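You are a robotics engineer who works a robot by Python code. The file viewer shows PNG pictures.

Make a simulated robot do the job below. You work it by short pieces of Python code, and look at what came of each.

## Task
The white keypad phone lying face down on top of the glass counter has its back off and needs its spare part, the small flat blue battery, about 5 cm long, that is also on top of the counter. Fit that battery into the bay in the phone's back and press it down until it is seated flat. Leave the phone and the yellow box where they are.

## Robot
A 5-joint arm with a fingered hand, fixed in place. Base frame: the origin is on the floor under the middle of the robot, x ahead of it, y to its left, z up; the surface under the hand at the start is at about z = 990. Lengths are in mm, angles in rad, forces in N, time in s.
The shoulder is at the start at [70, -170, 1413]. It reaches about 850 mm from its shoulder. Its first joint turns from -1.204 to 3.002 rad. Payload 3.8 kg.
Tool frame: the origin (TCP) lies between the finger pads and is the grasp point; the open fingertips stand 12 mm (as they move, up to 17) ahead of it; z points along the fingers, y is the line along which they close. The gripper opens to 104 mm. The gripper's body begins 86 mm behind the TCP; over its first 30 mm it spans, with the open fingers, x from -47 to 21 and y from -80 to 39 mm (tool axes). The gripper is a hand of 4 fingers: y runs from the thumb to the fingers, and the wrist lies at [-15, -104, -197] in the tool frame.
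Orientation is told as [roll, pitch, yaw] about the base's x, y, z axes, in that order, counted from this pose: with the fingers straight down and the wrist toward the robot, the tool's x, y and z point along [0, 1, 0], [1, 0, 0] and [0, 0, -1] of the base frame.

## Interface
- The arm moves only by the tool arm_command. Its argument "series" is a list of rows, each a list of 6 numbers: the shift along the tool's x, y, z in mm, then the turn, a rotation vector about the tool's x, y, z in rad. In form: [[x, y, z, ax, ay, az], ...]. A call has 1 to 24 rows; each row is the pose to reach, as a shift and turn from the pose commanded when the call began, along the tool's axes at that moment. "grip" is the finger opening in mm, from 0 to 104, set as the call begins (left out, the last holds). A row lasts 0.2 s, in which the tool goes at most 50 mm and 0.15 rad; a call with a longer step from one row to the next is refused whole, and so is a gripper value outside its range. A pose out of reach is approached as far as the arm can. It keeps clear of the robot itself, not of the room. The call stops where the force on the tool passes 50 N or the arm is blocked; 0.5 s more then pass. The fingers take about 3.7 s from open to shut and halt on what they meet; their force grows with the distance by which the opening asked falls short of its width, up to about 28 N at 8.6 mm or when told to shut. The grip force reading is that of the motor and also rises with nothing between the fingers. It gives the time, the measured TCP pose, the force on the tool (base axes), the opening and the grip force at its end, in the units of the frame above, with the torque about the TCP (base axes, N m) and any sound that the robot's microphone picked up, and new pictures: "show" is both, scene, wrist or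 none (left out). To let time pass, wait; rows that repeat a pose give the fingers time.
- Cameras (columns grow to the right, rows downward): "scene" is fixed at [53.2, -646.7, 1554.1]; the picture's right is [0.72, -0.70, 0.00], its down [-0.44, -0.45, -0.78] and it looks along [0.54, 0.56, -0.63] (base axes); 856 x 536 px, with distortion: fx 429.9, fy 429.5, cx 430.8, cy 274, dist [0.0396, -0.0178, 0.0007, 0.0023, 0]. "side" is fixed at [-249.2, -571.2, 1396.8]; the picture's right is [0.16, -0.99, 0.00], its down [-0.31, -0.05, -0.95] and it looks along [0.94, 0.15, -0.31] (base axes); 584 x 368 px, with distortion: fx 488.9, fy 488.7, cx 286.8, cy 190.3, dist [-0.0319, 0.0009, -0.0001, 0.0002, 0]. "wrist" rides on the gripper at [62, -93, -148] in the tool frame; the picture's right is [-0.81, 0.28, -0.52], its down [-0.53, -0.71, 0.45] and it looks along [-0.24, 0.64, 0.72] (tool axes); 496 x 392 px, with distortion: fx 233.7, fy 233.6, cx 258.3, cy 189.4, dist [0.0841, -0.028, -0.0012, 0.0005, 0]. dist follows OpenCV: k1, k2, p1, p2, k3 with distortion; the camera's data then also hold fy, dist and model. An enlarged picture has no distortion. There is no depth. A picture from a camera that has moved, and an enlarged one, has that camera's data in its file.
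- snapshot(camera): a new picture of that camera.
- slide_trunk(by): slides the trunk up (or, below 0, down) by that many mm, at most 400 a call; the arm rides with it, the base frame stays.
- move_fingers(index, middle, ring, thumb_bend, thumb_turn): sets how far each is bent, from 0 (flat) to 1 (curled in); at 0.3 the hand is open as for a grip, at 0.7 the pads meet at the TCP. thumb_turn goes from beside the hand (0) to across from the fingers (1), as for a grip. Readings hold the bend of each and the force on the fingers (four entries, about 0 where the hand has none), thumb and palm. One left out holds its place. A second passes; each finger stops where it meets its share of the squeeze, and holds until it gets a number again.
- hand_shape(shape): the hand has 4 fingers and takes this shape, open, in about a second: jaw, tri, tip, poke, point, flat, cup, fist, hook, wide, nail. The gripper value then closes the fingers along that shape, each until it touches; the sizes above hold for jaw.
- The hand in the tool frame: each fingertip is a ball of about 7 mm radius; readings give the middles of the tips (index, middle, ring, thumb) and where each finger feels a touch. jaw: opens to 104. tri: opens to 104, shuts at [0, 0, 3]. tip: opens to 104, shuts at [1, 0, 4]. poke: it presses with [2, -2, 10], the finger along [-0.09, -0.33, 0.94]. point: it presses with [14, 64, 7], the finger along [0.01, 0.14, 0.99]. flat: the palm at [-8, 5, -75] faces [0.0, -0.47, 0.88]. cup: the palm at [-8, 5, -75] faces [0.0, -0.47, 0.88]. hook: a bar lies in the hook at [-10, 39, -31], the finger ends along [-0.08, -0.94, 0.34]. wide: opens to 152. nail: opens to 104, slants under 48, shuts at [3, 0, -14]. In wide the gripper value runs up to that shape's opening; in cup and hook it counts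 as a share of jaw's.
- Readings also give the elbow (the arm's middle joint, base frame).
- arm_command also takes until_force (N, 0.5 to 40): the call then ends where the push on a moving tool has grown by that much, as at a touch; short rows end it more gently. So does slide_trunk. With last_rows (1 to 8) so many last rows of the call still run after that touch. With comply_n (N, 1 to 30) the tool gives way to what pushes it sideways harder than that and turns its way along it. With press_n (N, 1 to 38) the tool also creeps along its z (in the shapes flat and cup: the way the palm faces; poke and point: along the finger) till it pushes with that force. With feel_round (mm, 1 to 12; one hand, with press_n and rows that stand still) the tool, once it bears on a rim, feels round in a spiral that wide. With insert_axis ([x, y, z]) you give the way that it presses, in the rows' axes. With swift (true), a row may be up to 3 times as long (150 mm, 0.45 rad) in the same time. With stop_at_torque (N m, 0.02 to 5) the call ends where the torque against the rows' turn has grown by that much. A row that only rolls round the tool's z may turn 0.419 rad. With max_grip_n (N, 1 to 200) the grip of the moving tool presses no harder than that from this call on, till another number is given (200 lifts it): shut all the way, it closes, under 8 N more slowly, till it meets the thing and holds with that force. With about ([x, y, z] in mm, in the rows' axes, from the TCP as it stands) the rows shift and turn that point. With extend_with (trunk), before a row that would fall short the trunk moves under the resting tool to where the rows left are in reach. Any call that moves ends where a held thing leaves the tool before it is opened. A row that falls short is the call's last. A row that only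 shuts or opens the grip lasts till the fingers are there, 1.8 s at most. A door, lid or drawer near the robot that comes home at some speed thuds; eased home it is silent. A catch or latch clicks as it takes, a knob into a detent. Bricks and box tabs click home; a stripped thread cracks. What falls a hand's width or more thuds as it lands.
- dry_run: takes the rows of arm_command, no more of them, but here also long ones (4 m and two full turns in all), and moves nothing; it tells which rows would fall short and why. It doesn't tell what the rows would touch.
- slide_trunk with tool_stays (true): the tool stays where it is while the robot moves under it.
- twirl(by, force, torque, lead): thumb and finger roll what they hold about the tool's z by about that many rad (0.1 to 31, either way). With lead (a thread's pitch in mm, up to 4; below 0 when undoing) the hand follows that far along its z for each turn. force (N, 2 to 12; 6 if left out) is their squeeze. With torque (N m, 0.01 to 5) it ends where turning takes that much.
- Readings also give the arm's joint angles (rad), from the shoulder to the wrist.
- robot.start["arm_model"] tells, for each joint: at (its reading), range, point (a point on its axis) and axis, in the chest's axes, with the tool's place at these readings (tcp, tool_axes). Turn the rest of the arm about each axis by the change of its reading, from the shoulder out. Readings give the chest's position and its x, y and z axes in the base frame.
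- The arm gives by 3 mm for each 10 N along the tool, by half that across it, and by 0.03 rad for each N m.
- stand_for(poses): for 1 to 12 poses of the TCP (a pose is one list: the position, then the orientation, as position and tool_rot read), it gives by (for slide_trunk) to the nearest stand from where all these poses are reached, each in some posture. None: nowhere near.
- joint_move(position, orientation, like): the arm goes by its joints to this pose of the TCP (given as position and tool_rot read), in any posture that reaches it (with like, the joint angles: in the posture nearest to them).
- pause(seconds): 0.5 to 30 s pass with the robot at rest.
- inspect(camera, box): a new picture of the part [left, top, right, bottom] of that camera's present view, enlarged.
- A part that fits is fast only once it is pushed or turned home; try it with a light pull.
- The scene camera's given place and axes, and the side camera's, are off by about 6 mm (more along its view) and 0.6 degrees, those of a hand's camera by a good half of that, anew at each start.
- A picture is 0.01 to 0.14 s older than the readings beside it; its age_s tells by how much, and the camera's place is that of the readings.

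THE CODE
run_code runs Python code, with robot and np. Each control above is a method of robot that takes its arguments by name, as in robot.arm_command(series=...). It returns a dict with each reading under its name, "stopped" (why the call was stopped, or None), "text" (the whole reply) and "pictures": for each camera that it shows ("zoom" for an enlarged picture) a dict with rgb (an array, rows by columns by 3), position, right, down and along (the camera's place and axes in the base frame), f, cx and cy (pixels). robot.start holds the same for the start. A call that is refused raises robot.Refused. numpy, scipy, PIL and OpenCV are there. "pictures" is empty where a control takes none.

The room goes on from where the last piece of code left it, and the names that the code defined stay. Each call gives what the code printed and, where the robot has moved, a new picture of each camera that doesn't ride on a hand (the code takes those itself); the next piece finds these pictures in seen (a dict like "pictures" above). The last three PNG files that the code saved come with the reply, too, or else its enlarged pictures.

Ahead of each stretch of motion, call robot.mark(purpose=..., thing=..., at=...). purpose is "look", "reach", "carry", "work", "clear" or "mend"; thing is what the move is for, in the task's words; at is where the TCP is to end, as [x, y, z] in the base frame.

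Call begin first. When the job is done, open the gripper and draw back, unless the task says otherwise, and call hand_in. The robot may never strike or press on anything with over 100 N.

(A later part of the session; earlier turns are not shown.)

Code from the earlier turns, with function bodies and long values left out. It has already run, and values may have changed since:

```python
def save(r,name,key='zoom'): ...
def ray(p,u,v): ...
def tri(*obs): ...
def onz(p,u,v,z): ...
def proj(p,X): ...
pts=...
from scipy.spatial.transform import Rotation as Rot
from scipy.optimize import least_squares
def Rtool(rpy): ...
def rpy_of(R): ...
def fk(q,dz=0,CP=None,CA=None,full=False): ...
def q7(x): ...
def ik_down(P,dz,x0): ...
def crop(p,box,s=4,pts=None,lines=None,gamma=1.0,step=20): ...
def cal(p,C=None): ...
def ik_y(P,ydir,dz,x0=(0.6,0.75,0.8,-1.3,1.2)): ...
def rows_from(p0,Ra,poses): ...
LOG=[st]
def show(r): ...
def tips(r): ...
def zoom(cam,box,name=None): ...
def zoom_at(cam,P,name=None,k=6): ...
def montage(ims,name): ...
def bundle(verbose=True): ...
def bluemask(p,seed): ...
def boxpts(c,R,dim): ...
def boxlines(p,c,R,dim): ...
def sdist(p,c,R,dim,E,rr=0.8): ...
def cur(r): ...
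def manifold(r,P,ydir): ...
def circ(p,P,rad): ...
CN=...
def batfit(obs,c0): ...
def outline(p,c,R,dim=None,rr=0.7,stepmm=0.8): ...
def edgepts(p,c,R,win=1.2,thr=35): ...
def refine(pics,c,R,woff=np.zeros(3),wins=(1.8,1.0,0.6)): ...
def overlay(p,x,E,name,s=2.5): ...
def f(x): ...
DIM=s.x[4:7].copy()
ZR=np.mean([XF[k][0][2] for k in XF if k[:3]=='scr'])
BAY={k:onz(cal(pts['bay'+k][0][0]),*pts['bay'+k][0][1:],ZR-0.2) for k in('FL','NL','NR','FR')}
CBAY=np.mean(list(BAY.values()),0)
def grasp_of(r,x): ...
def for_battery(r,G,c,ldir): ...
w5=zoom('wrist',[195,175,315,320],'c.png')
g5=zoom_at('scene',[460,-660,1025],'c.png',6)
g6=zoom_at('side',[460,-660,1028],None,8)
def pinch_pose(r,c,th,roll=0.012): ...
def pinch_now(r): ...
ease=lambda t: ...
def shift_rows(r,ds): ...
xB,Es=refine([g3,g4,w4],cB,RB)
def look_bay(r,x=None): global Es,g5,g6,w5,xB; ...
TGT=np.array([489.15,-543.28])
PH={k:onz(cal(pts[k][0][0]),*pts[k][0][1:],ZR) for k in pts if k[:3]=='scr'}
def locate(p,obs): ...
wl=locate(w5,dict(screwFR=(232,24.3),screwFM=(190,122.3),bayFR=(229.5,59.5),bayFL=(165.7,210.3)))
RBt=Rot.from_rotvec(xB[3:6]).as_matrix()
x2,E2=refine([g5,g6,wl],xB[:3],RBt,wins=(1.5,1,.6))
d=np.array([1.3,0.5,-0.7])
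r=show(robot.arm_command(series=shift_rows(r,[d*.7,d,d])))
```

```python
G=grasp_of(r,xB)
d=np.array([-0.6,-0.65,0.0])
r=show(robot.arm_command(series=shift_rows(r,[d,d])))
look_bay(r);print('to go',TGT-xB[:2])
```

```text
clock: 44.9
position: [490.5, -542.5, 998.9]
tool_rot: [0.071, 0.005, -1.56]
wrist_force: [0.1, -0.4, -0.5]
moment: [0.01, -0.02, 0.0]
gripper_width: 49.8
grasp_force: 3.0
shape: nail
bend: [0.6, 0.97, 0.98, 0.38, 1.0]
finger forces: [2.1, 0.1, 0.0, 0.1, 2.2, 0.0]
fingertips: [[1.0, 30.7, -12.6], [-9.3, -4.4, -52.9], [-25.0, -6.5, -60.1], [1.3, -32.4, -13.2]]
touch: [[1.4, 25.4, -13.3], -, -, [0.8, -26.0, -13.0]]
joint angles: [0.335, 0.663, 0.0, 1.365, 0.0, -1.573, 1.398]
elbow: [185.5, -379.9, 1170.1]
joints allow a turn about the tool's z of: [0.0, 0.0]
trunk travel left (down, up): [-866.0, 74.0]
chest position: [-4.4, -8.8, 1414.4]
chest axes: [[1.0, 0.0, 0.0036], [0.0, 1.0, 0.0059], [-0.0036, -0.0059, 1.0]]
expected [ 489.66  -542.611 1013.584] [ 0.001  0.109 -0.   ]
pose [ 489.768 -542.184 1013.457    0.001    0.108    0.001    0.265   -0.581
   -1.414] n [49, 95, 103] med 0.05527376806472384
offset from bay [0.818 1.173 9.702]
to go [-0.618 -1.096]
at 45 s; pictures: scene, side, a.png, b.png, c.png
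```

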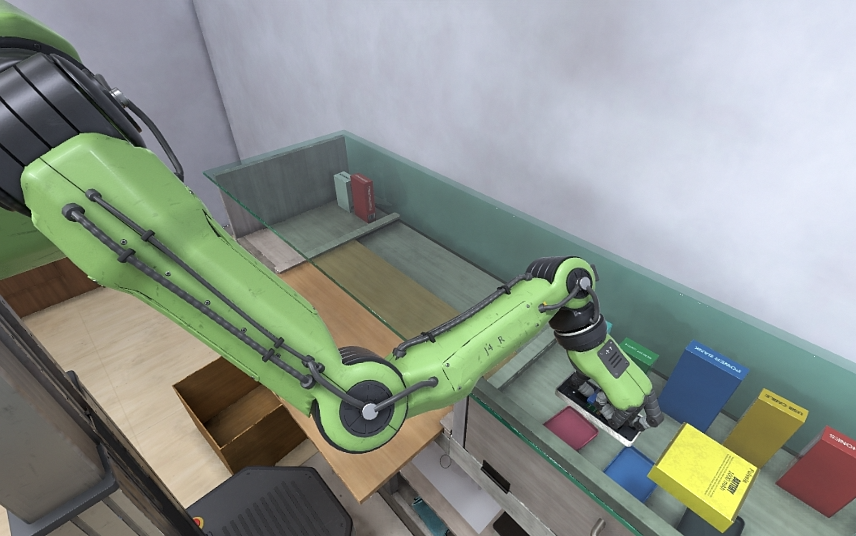

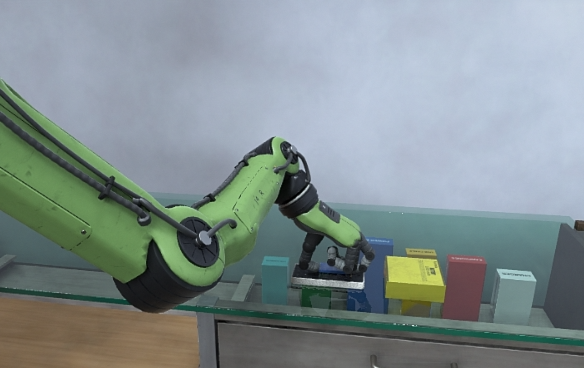

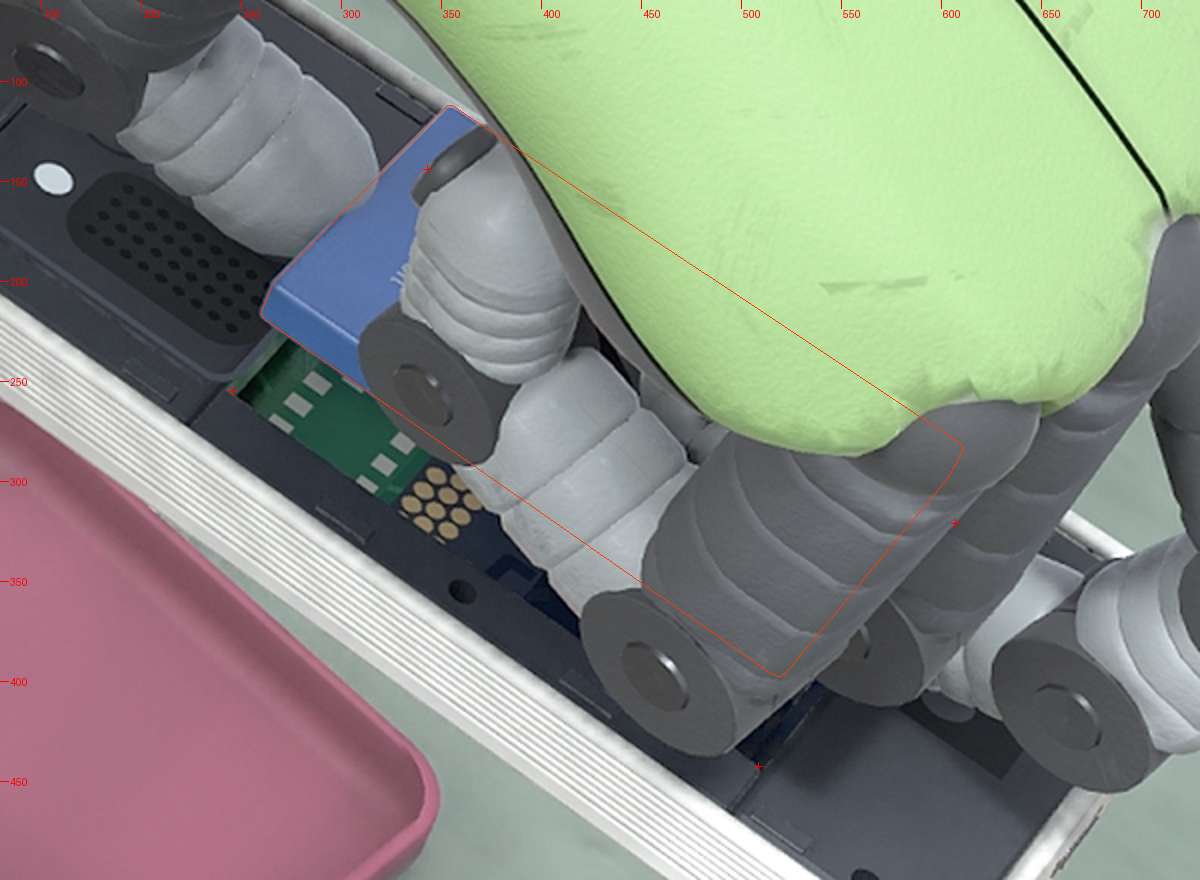

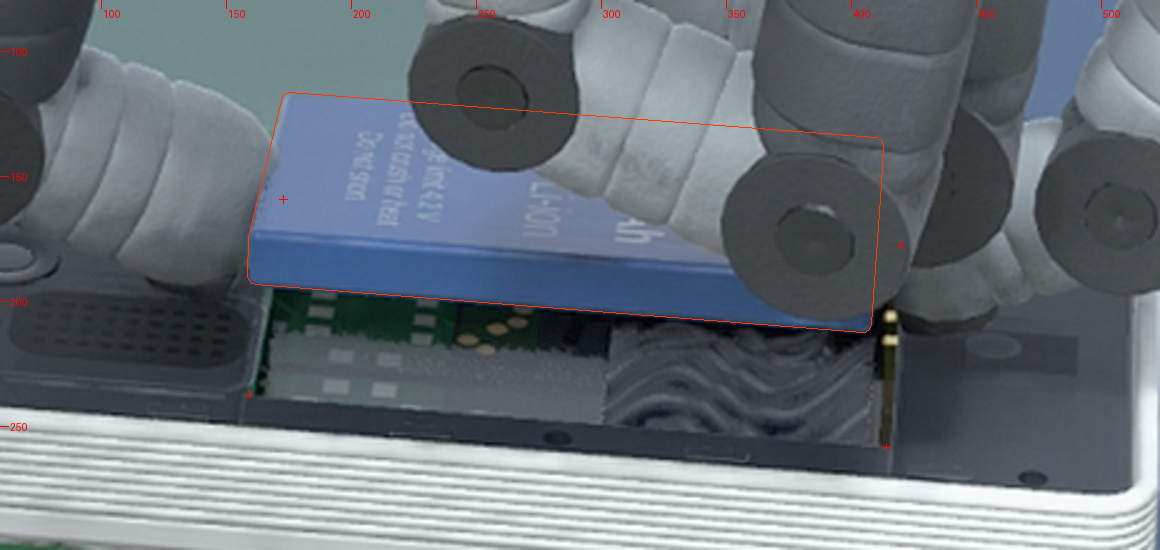

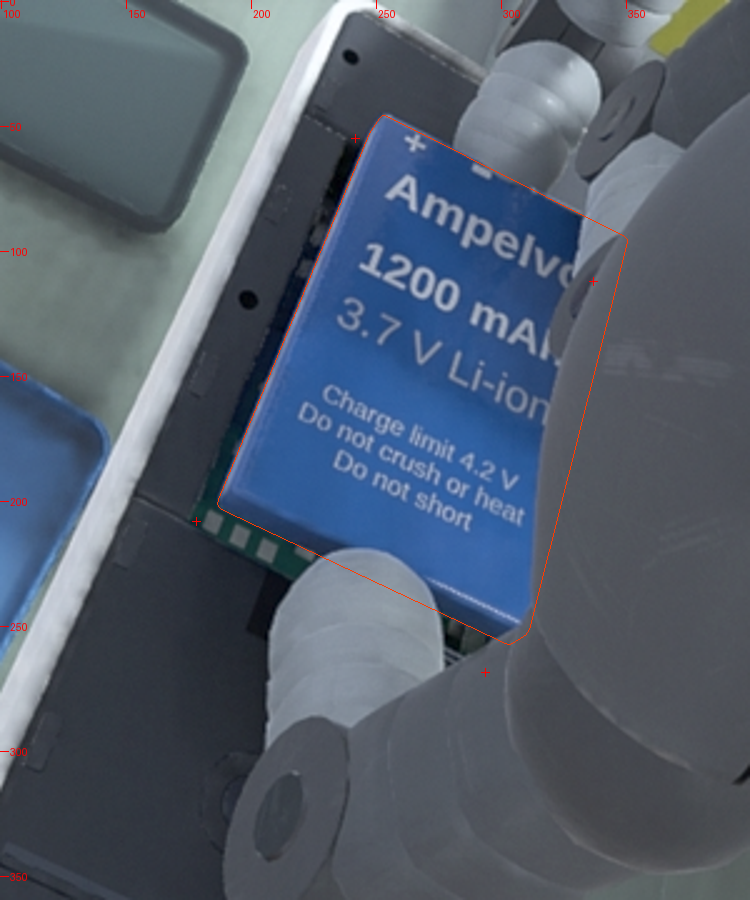

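```python
def look_q(r):
    global G,g5,g6,xB
    g5=zoom_at('scene',CBAY+[0,0,6],None,8);g6=zoom_at('side',CBAY+[0,0,6],None,8)
    xB,Es=refine([g5,g6],xB[:3],Rot.from_rotvec(xB[3:6]).as_matrix(),wins=(3,2,1,.6))
    print('offset',xB[:3]-CBAY,'to go',TGT-xB[:2]);G=grasp_of(r,xB)
def brief(r):
    LOG.append(r);print({k:r.get(k) for k in ('clock','position','tool_rot','wrist_force','mean force','gripper_width','finger forces','touch','joint angles','stopped')});return r
r=brief(robot.pause(seconds=1.0));look_q(r)
```

```text
{'clock': 45.9, 'position': [490.5, -542.5, 998.9], 'tool_rot': [0.071, 0.005, -1.56], 'wrist_force': [-0.5, 0.5, -0.3], 'mean force': [-0.09, 0.19, -0.06], 'gripper_width': 49.8, 'finger forces': [2.2, 0.0, 0.0, 0.0, 2.2, 0.1], 'touch': [[0.9, 25.0, -13.6], None, None, [1.6, -25.5, -13.1]], 'joint angles': [0.335, 0.663, 0.0, 1.365, 0.0, -1.573, 1.398], 'stopped': None}
pose [ 489.646 -542.189 1013.524   -0.001    0.109   -0.005    0.       0.
    0.   ] n [48, 95] med 0.050116525999344116
offset [0.695 1.168 9.769] to go [-0.496 -1.091]
at 46 s; pictures: scene, side, 171_zoom.png, 172_zoom.png
```

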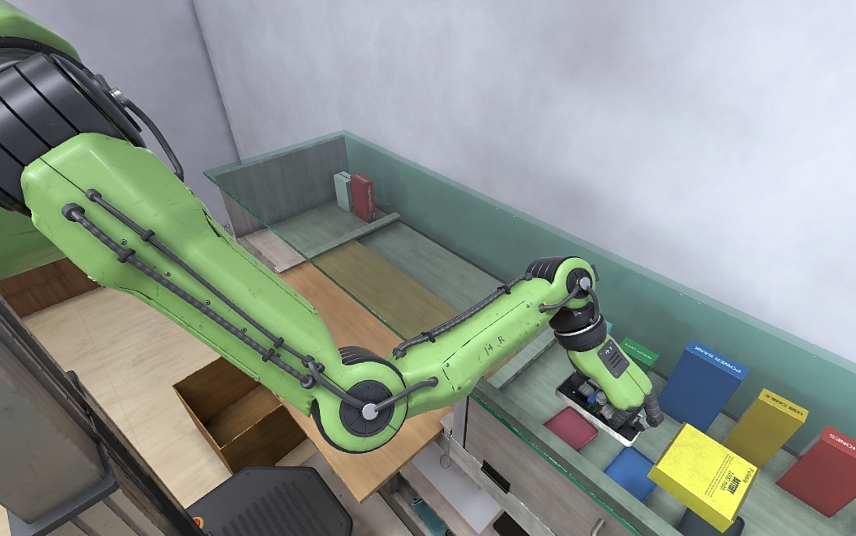

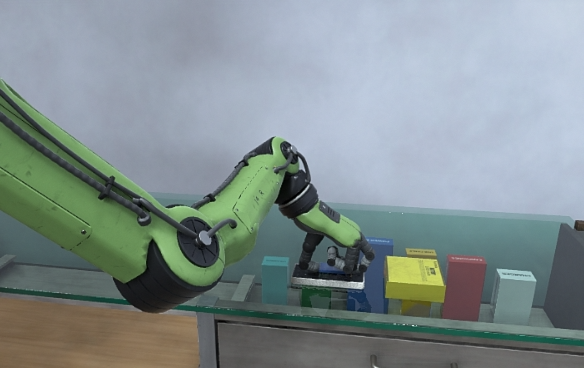

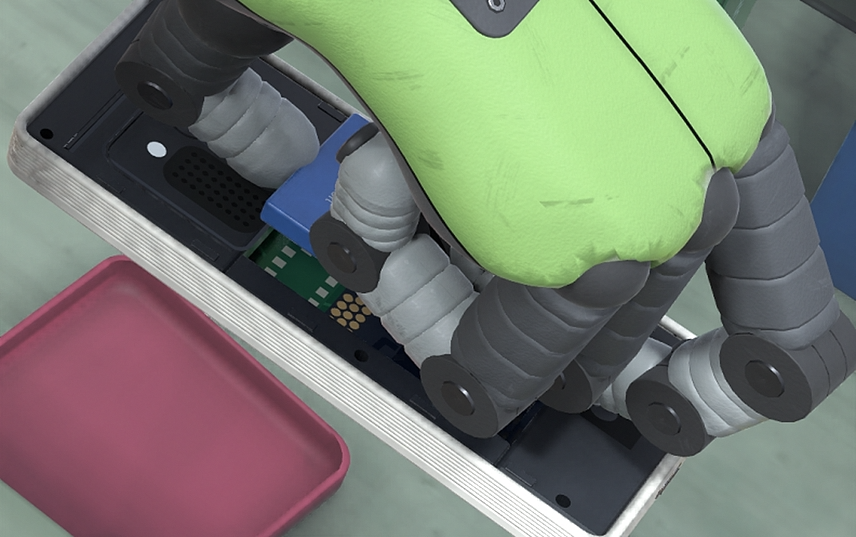

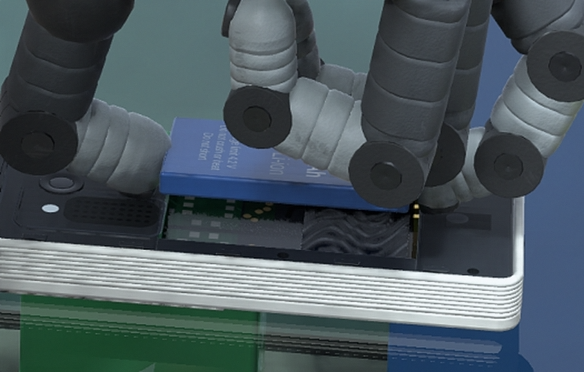

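```python
d=np.array([-0.4,-1.1,0.1])
r=brief(robot.arm_command(series=shift_rows(r,[d*.6,d,d,d])));look_q(r)
```

```text
{'clock': 47.1, 'position': [489.9, -544.3, 999.2], 'tool_rot': [0.068, 0.003, -1.56], 'wrist_force': [0.6, -0.5, -0.7], 'mean force': [0.25, -0.05, -0.45], 'gripper_width': 49.8, 'finger forces': [2.2, 0.0, 0.0, 0.0, 2.2, 0.1], 'touch': [[0.6, 25.3, -12.9], None, None, [1.3, -26.4, -12.6]], 'joint angles': [0.337, 0.665, 0.0, 1.36, 0.0, -1.569, 1.396], 'stopped': None}
pose [ 489.376 -543.959 1013.842   -0.003    0.111   -0.007    0.       0.
    0.   ] n [49, 95] med 0.048853242776966635
offset [ 0.425 -0.602 10.087] to go [-0.226  0.679]
at 47 s; pictures: scene, side, 175_zoom.png, 176_zoom.png
```

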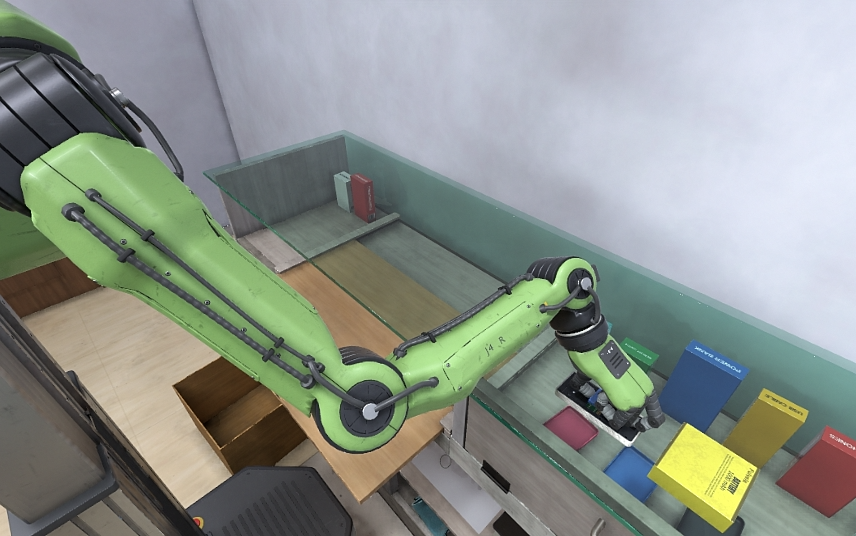

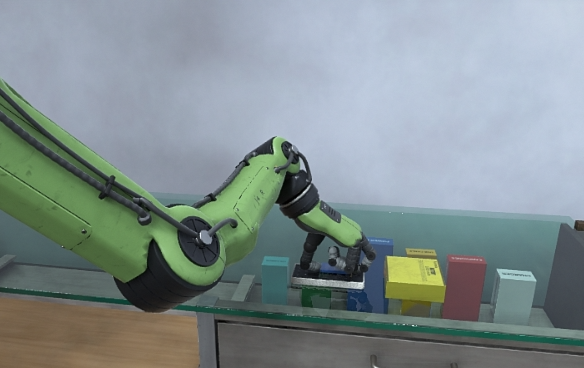

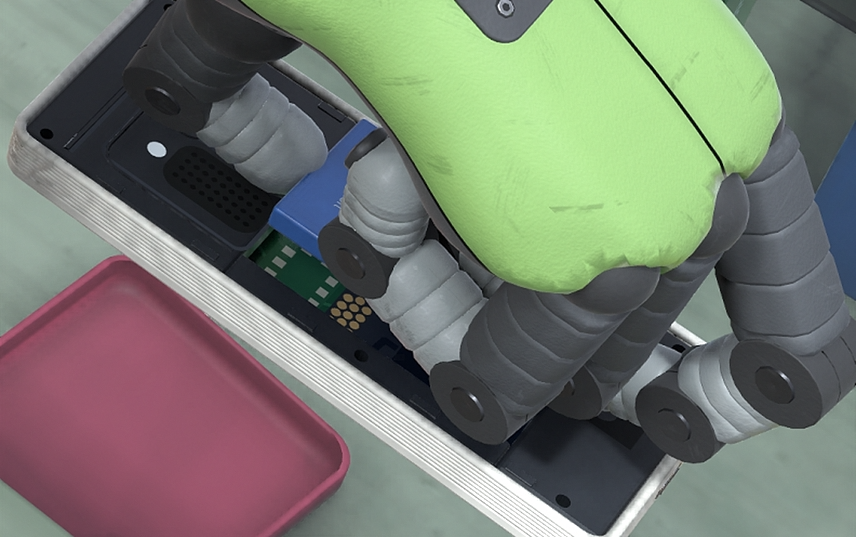

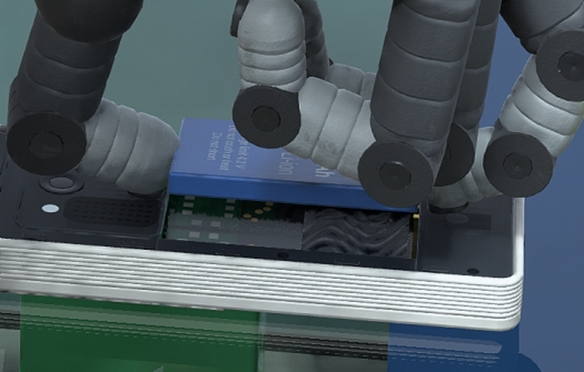

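```python
d=np.array([-0.2,0.68,-0.2])
r=brief(robot.arm_command(series=shift_rows(r,[d+[0,0,1.6],d,d,d])));look_q(r)
```

```text
{'clock': 48.0, 'position': [490.1, -543.5, 999.8], 'tool_rot': [0.068, 0.003, -1.56], 'wrist_force': [0.1, 0.3, -1.3], 'mean force': [-0.09, -0.25, -0.12], 'gripper_width': 49.8, 'finger forces': [2.3, 0.0, 0.0, 0.0, 2.2, 0.1], 'touch': [[1.3, 24.7, -13.5], None, None, [1.1, -26.2, -12.9]], 'joint angles': [0.335, 0.665, 0.0, 1.363, 0.0, -1.573, 1.396], 'stopped': None}
pose [ 489.378 -543.398 1014.025   -0.003    0.11    -0.006    0.       0.
    0.   ] n [49, 96] med 0.06689287995575141
offset [ 0.427 -0.041 10.27 ] to go [-0.228  0.118]
at 48 s; pictures: scene, side, 179_zoom.png, 180_zoom.png
```

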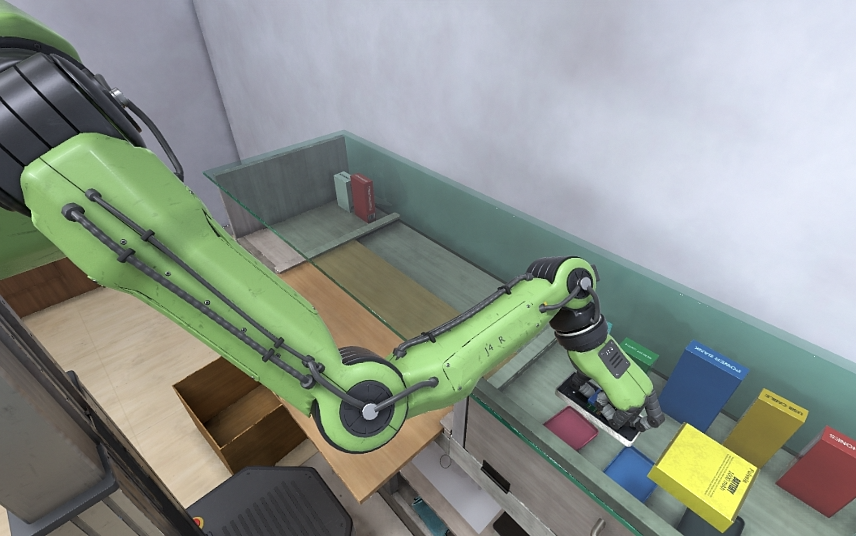

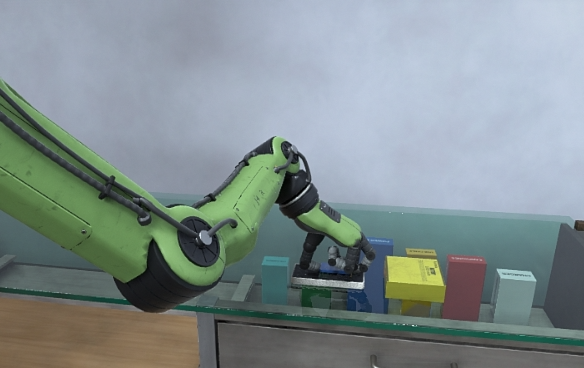

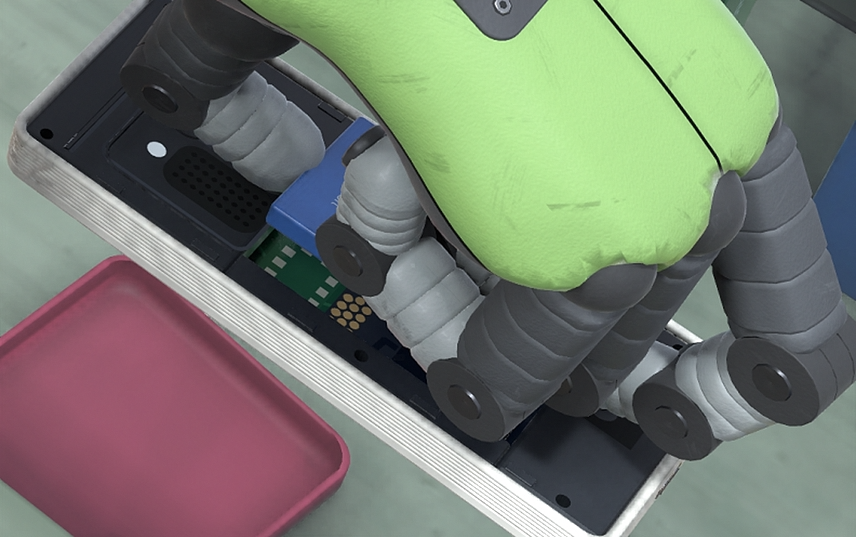

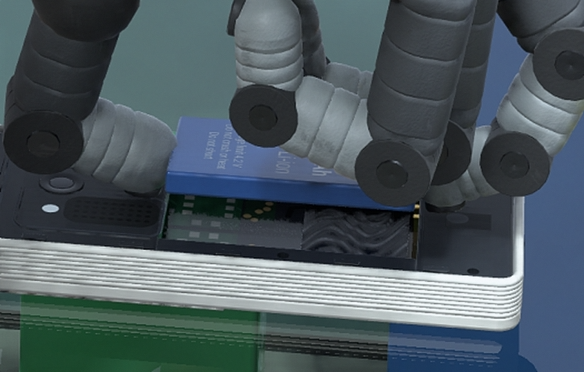

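```python
r=show(robot.arm_command(series=[[0]*6],grip=53.5))
def pics(gam=.75):
    global g5,g6,w5
    g5=zoom_at('scene',CBAY+[0,0,6],None,8);g6=zoom_at('side',CBAY+[0,0,6],None,8);w5=zoom('wrist',[185,175,305,320],None)
    crop(g5,(130,60,730,500),2,gamma=gam,step=50).save('a.png');crop(g6,(60,80,524,300),2.5,gamma=gam,step=50).save('b.png');crop(w5,(100,0,400,360),2.5,gamma=gam,step=50).save('c.png')
pics()
```

```text
clock: 48.7
position: [490.4, -543.8, 1000.5]
tool_rot: [0.07, 0.001, -1.561]
wrist_force: [-0.3, -1.0, 2.2]
mean force: [-0.22, 0.03, -0.05]
moment: [0.06, 0.0, 0.04]
gripper_width: 52.4
grasp_force: 0.1
shape: nail
bend: [0.57, 0.97, 0.98, 0.38, 1.0]
finger forces: [0.0, 0.0, 0.0, 0.0, 1.9, 0.0]
fingertips: [[1.5, 32.2, -11.3], [-9.3, -4.4, -52.9], [-25.0, -6.5, -60.1], [0.4, -33.9, -11.2]]
touch: [-, -, -, [-2.8, -30.4, -1.6]]
joint angles: [0.337, 0.665, 0.0, 1.363, 0.0, -1.573, 1.396]
elbow: [186.1, -379.8, 1171.4]
joints allow a turn about the tool's z of: [0.0, 0.0]
trunk travel left (down, up): [-866.0, 74.0]
chest position: [-4.8, -8.6, 1414.5]
chest axes: [[1.0, -0.0001, 0.0039], [0.0001, 1.0, 0.0058], [-0.0039, -0.0058, 1.0]]
at 49 s; pictures: scene, side, a.png, b.png, c.png
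```

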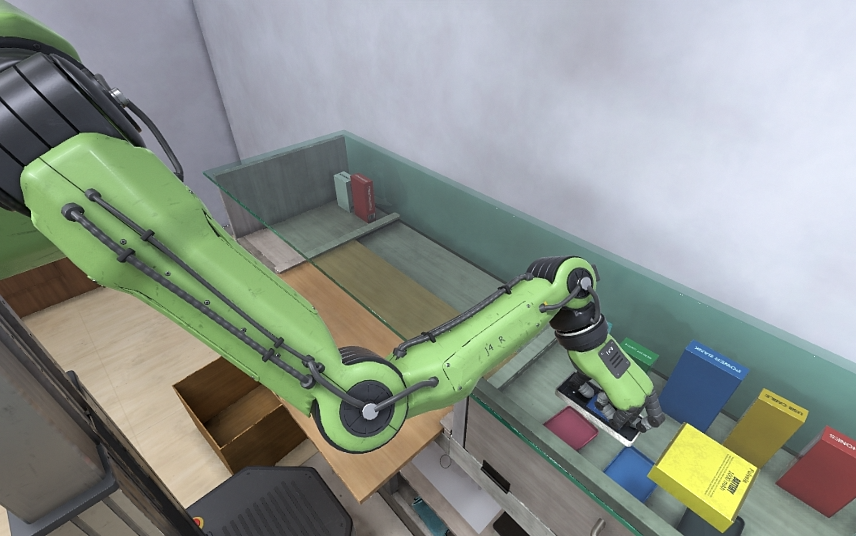

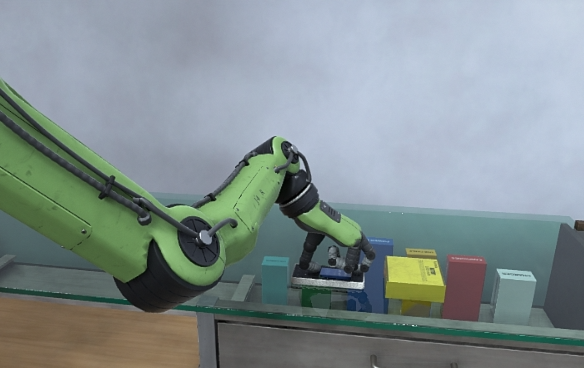

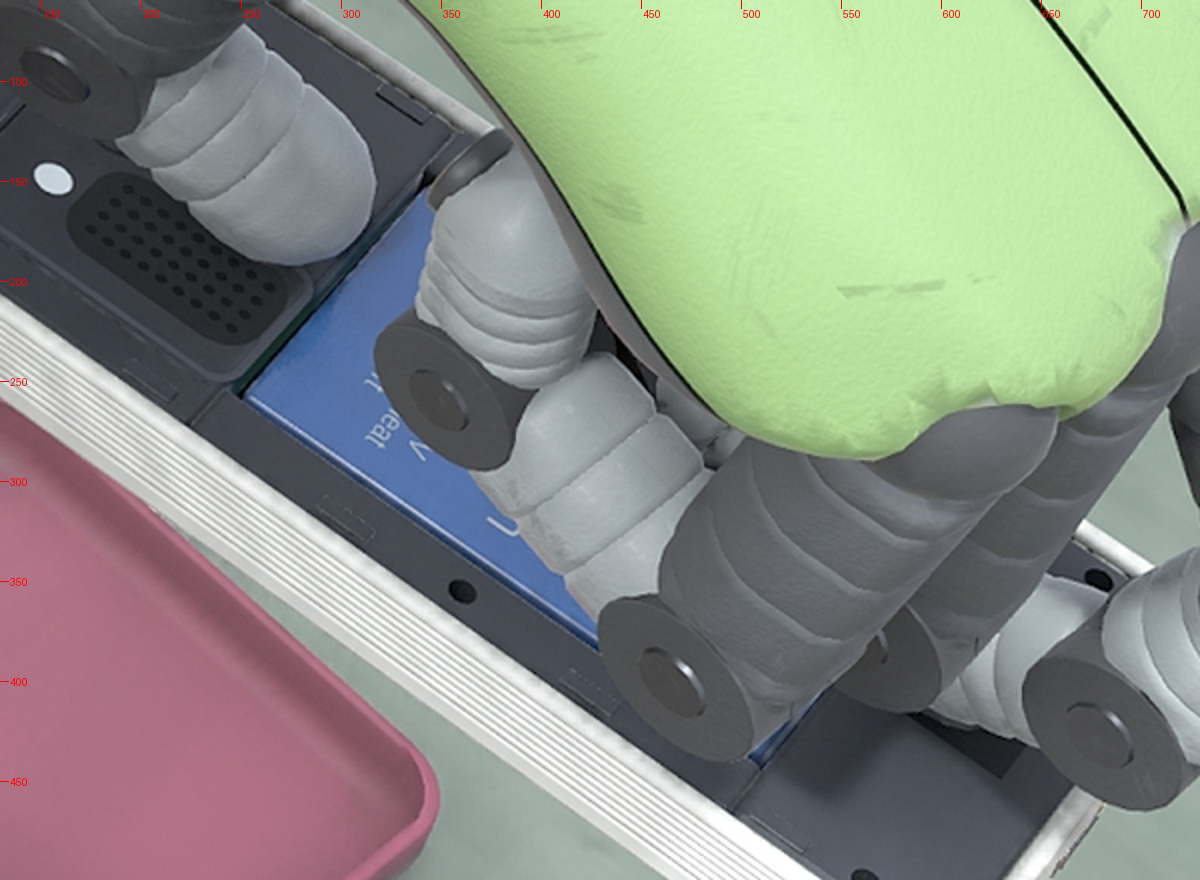

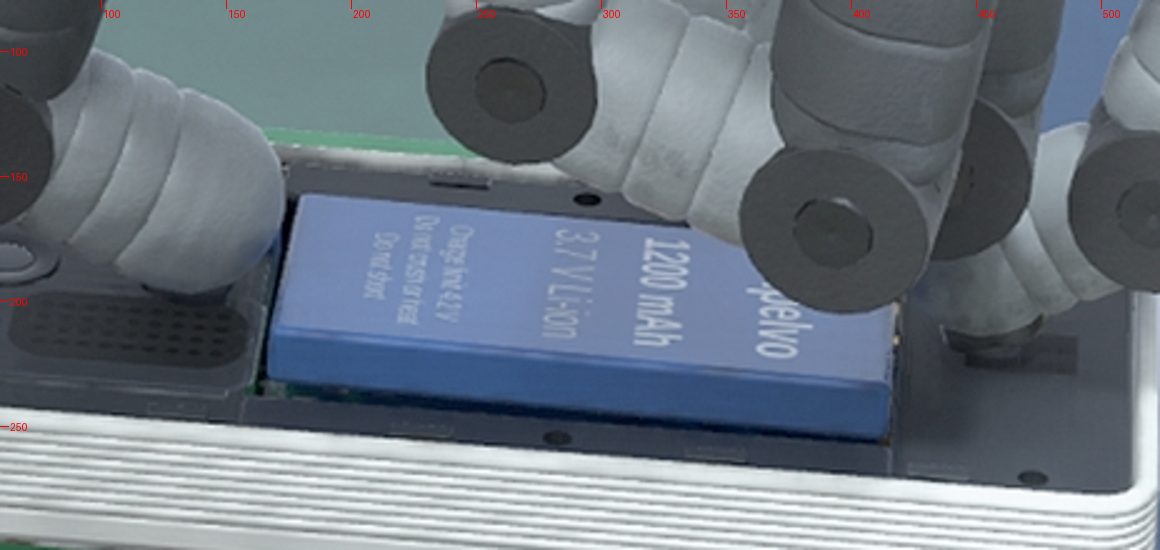

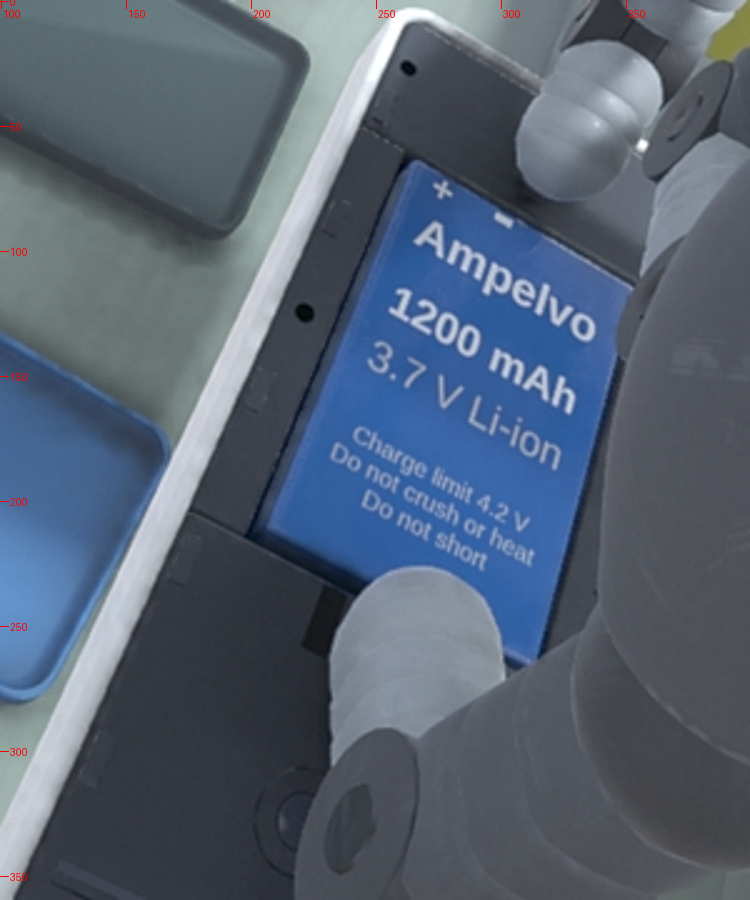

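```python
pics()
```

```text
at 49 s; pictures: a.png, b.png, c.png
```

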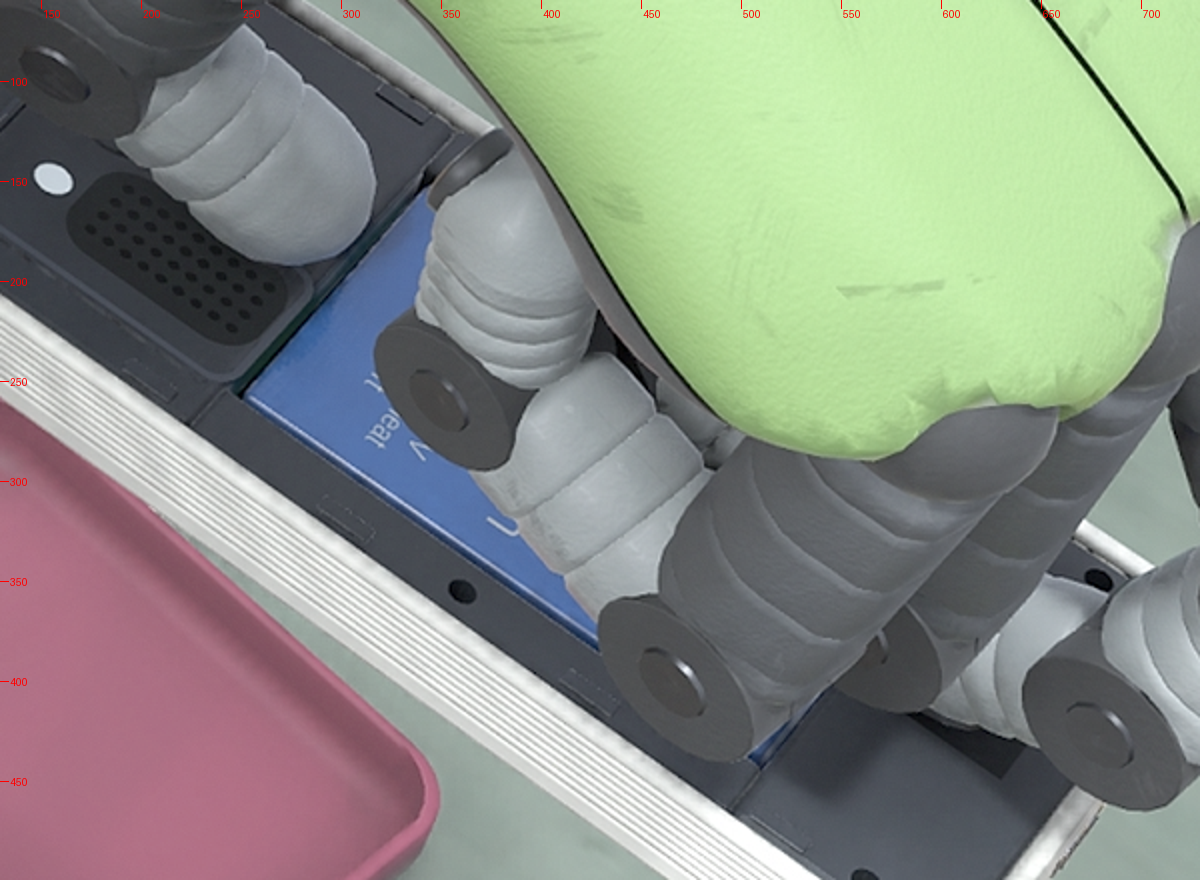

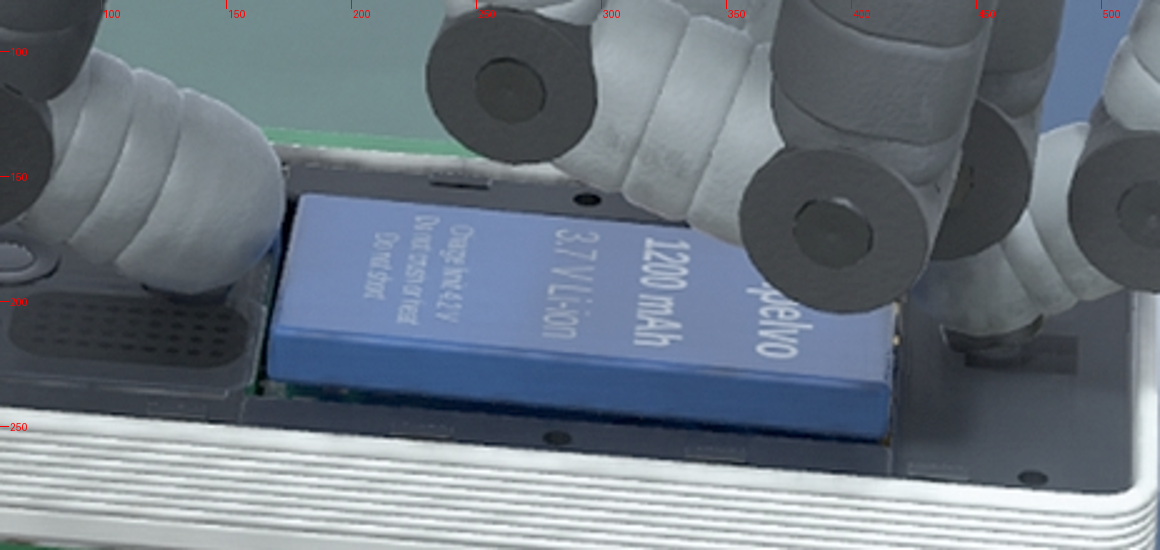

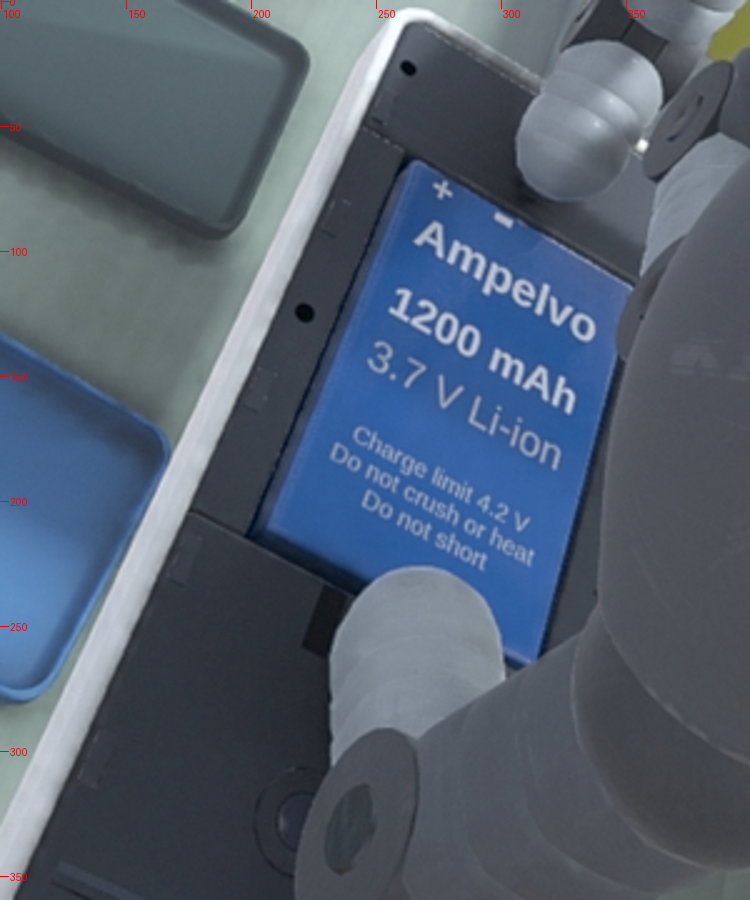

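```python
robot.mark(purpose='work',thing='blue battery',at=[489,-543,997])
r=show(robot.arm_command(series=shift_rows(r,[[0,0,2],[-.3,.2,3.5],[-.6,.4,4],[-.8,.5,4],[-.8,.5,4],[-.8,.5,3.5],[-.8,.5,2.5]]),grip=18,max_grip_n=200))
print(tips(r));pics()
```

```text
clock: 50.6
position: [488.1, -542.5, 1002.2]
tool_rot: [0.058, 0.005, -1.561]
wrist_force: [-0.2, -1.0, -1.4]
moment: [0.01, -0.05, 0.0]
gripper_width: 19.1
grasp_force: 0.0
shape: nail
bend: [0.72, 0.93, 0.95, 0.5, 1.0]
finger forces: [0.1, 0.0, 0.0, 0.0, 0.0, 0.0]
fingertips: [[2.9, 17.0, -13.6], [-8.2, -3.3, -46.6], [-25.0, -6.0, -54.9], [2.9, -16.5, -14.7]]
joint angles: [0.34, 0.665, 0.0, 1.367, 0.0, -1.587, 1.389]
elbow: [189.7, -377.3, 1170.1]
joints allow a turn about the tool's z of: [0.0, 0.0]
trunk travel left (down, up): [-866.0, 74.0]
chest position: [-4.5, -8.7, 1414.4]
chest axes: [[1.0, 0.0, 0.0037], [0.0, 1.0, 0.0059], [-0.0037, -0.0059, 1.0]]
[[ 490.374 -559.547 1015.86 ]
 [ 477.183 -539.537 1048.262]
 [ 459.905 -537.043 1055.588]
 [ 489.982 -526.055 1017.126]]
at 51 s; pictures: scene, side, a.png, b.png, c.png
```

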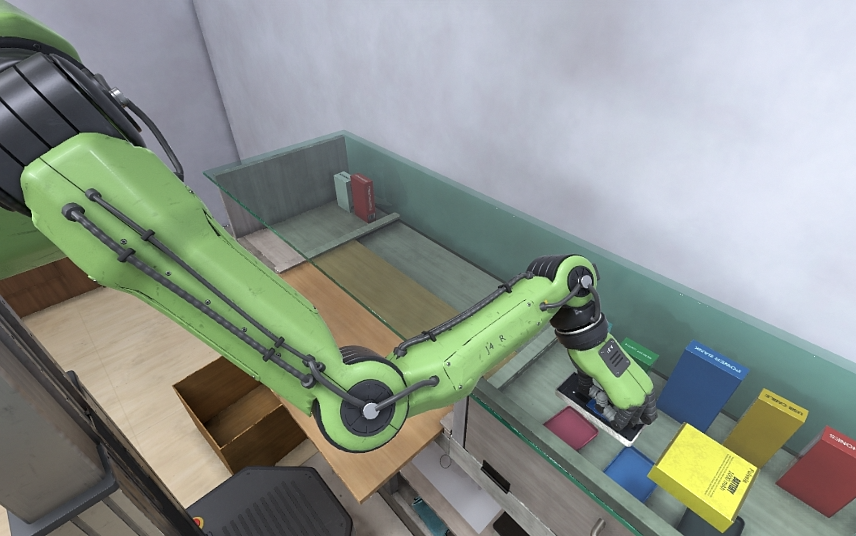

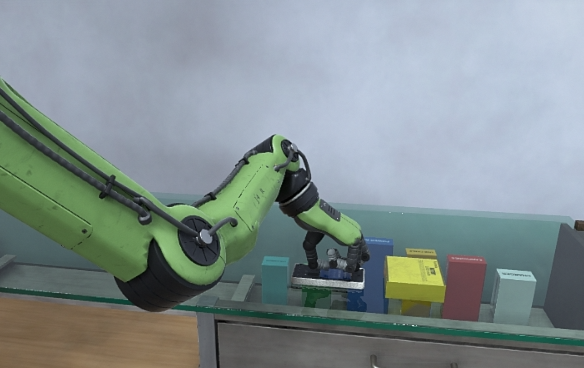

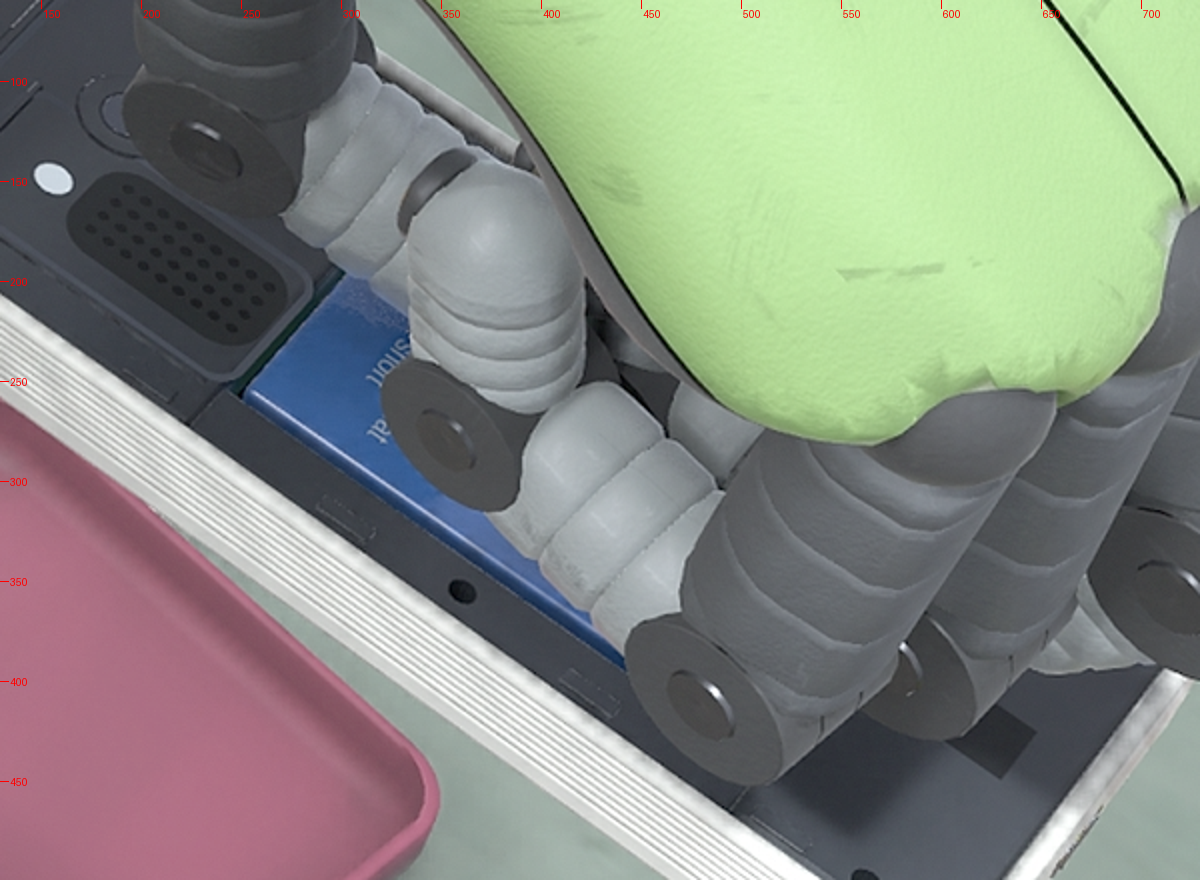

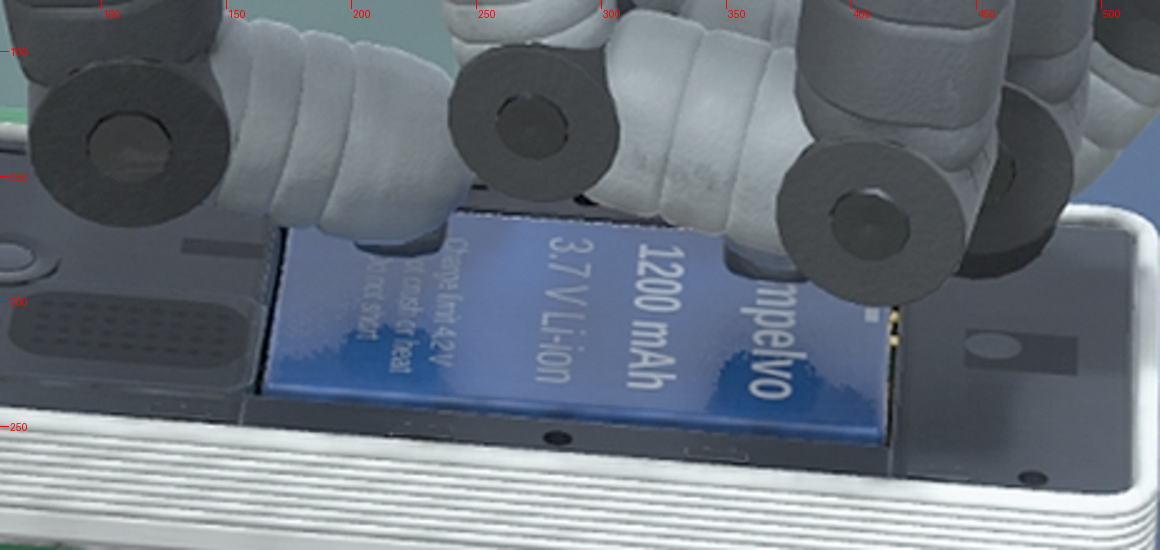

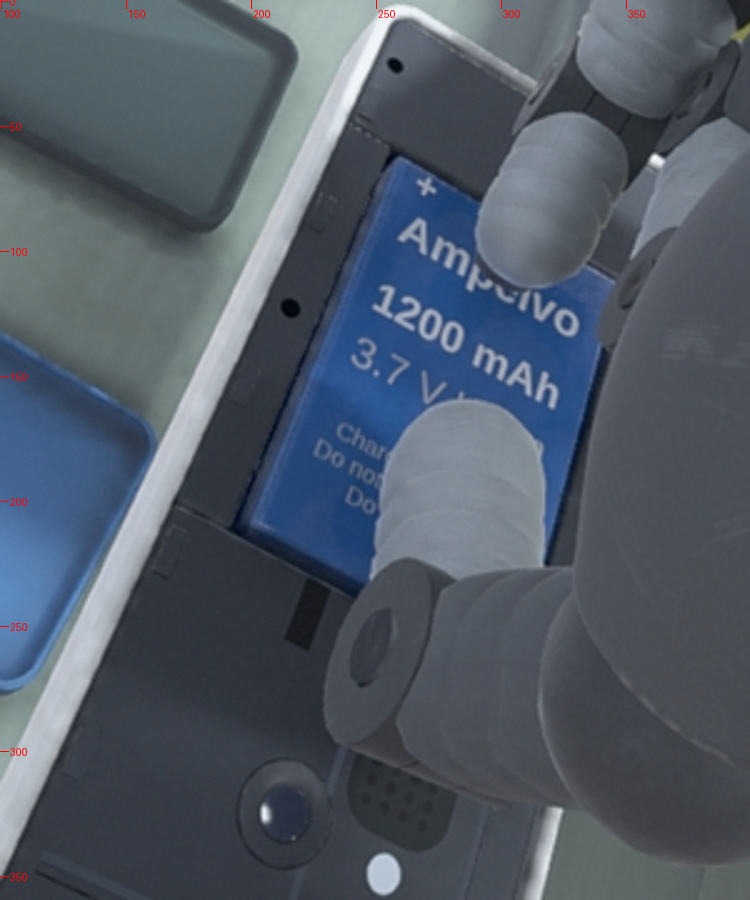

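```python
pre=(g5,g6,w5)
x_pre,_=refine([g5,g6],CBAY+[0,0,-2.2],np.eye(3),wins=(1.2,.8,.6))
r=show(robot.arm_command(series=shift_rows(r,[[0,0,-d] for d in (2,4,5.5,7,8.5,10,11.5,13,14.5,16,17.5,19)]),until_force=14))
print(tips(r));pics()
```

```text
pose [ 488.406 -543.658 1002.351    0.005   -0.001    0.005    0.       0.
    0.   ] n [21, 63] med 0.050587175799945525
clock: 53.4
position: [489.8, -543.9, 995.3]
tool_rot: [0.095, 0.0, -1.564]
wrist_force: [1.0, -1.5, 3.5]
moment: [-0.08, 0.01, 0.03]
gripper_width: 16.6
grasp_force: 0.1
shape: nail
bend: [0.72, 0.93, 0.95, 0.5, 1.0]
finger forces: [3.4, 0.0, 0.0, 0.1, 0.2, 0.0]
fingertips: [[3.0, 16.2, -12.5], [-8.2, -3.3, -46.6], [-25.0, -6.0, -54.9], [3.0, -17.0, -14.9]]
touch: [[4.1, 13.6, -5.9], -, -, [-0.2, -11.0, -7.5]]
joint angles: [0.319, 0.665, 0.0, 1.367, 0.0, -1.545, 1.424]
elbow: [184.7, -378.6, 1171.6]
joints allow a turn about the tool's z of: [0.0, 0.0]
trunk travel left (down, up): [-866.0, 74.0]
chest position: [-6.1, -8.3, 1413.2]
chest axes: [[1.0, -0.0001, 0.0043], [0.0001, 1.0, 0.0054], [-0.0043, -0.0054, 1.0]]
heard: snap
stopped in row 11: the force on the tool changed by as much as was asked; the commanded pose now lies on the row's line, as far along as the tool got
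[[ 491.711 -560.087 1008.028]
 [ 477.194 -540.686 1040.912]
 [ 459.665 -538.105 1047.581]
 [ 491.258 -526.89  1010.417]]
at 53 s; pictures: scene, side, a.png, b.png, c.png
```

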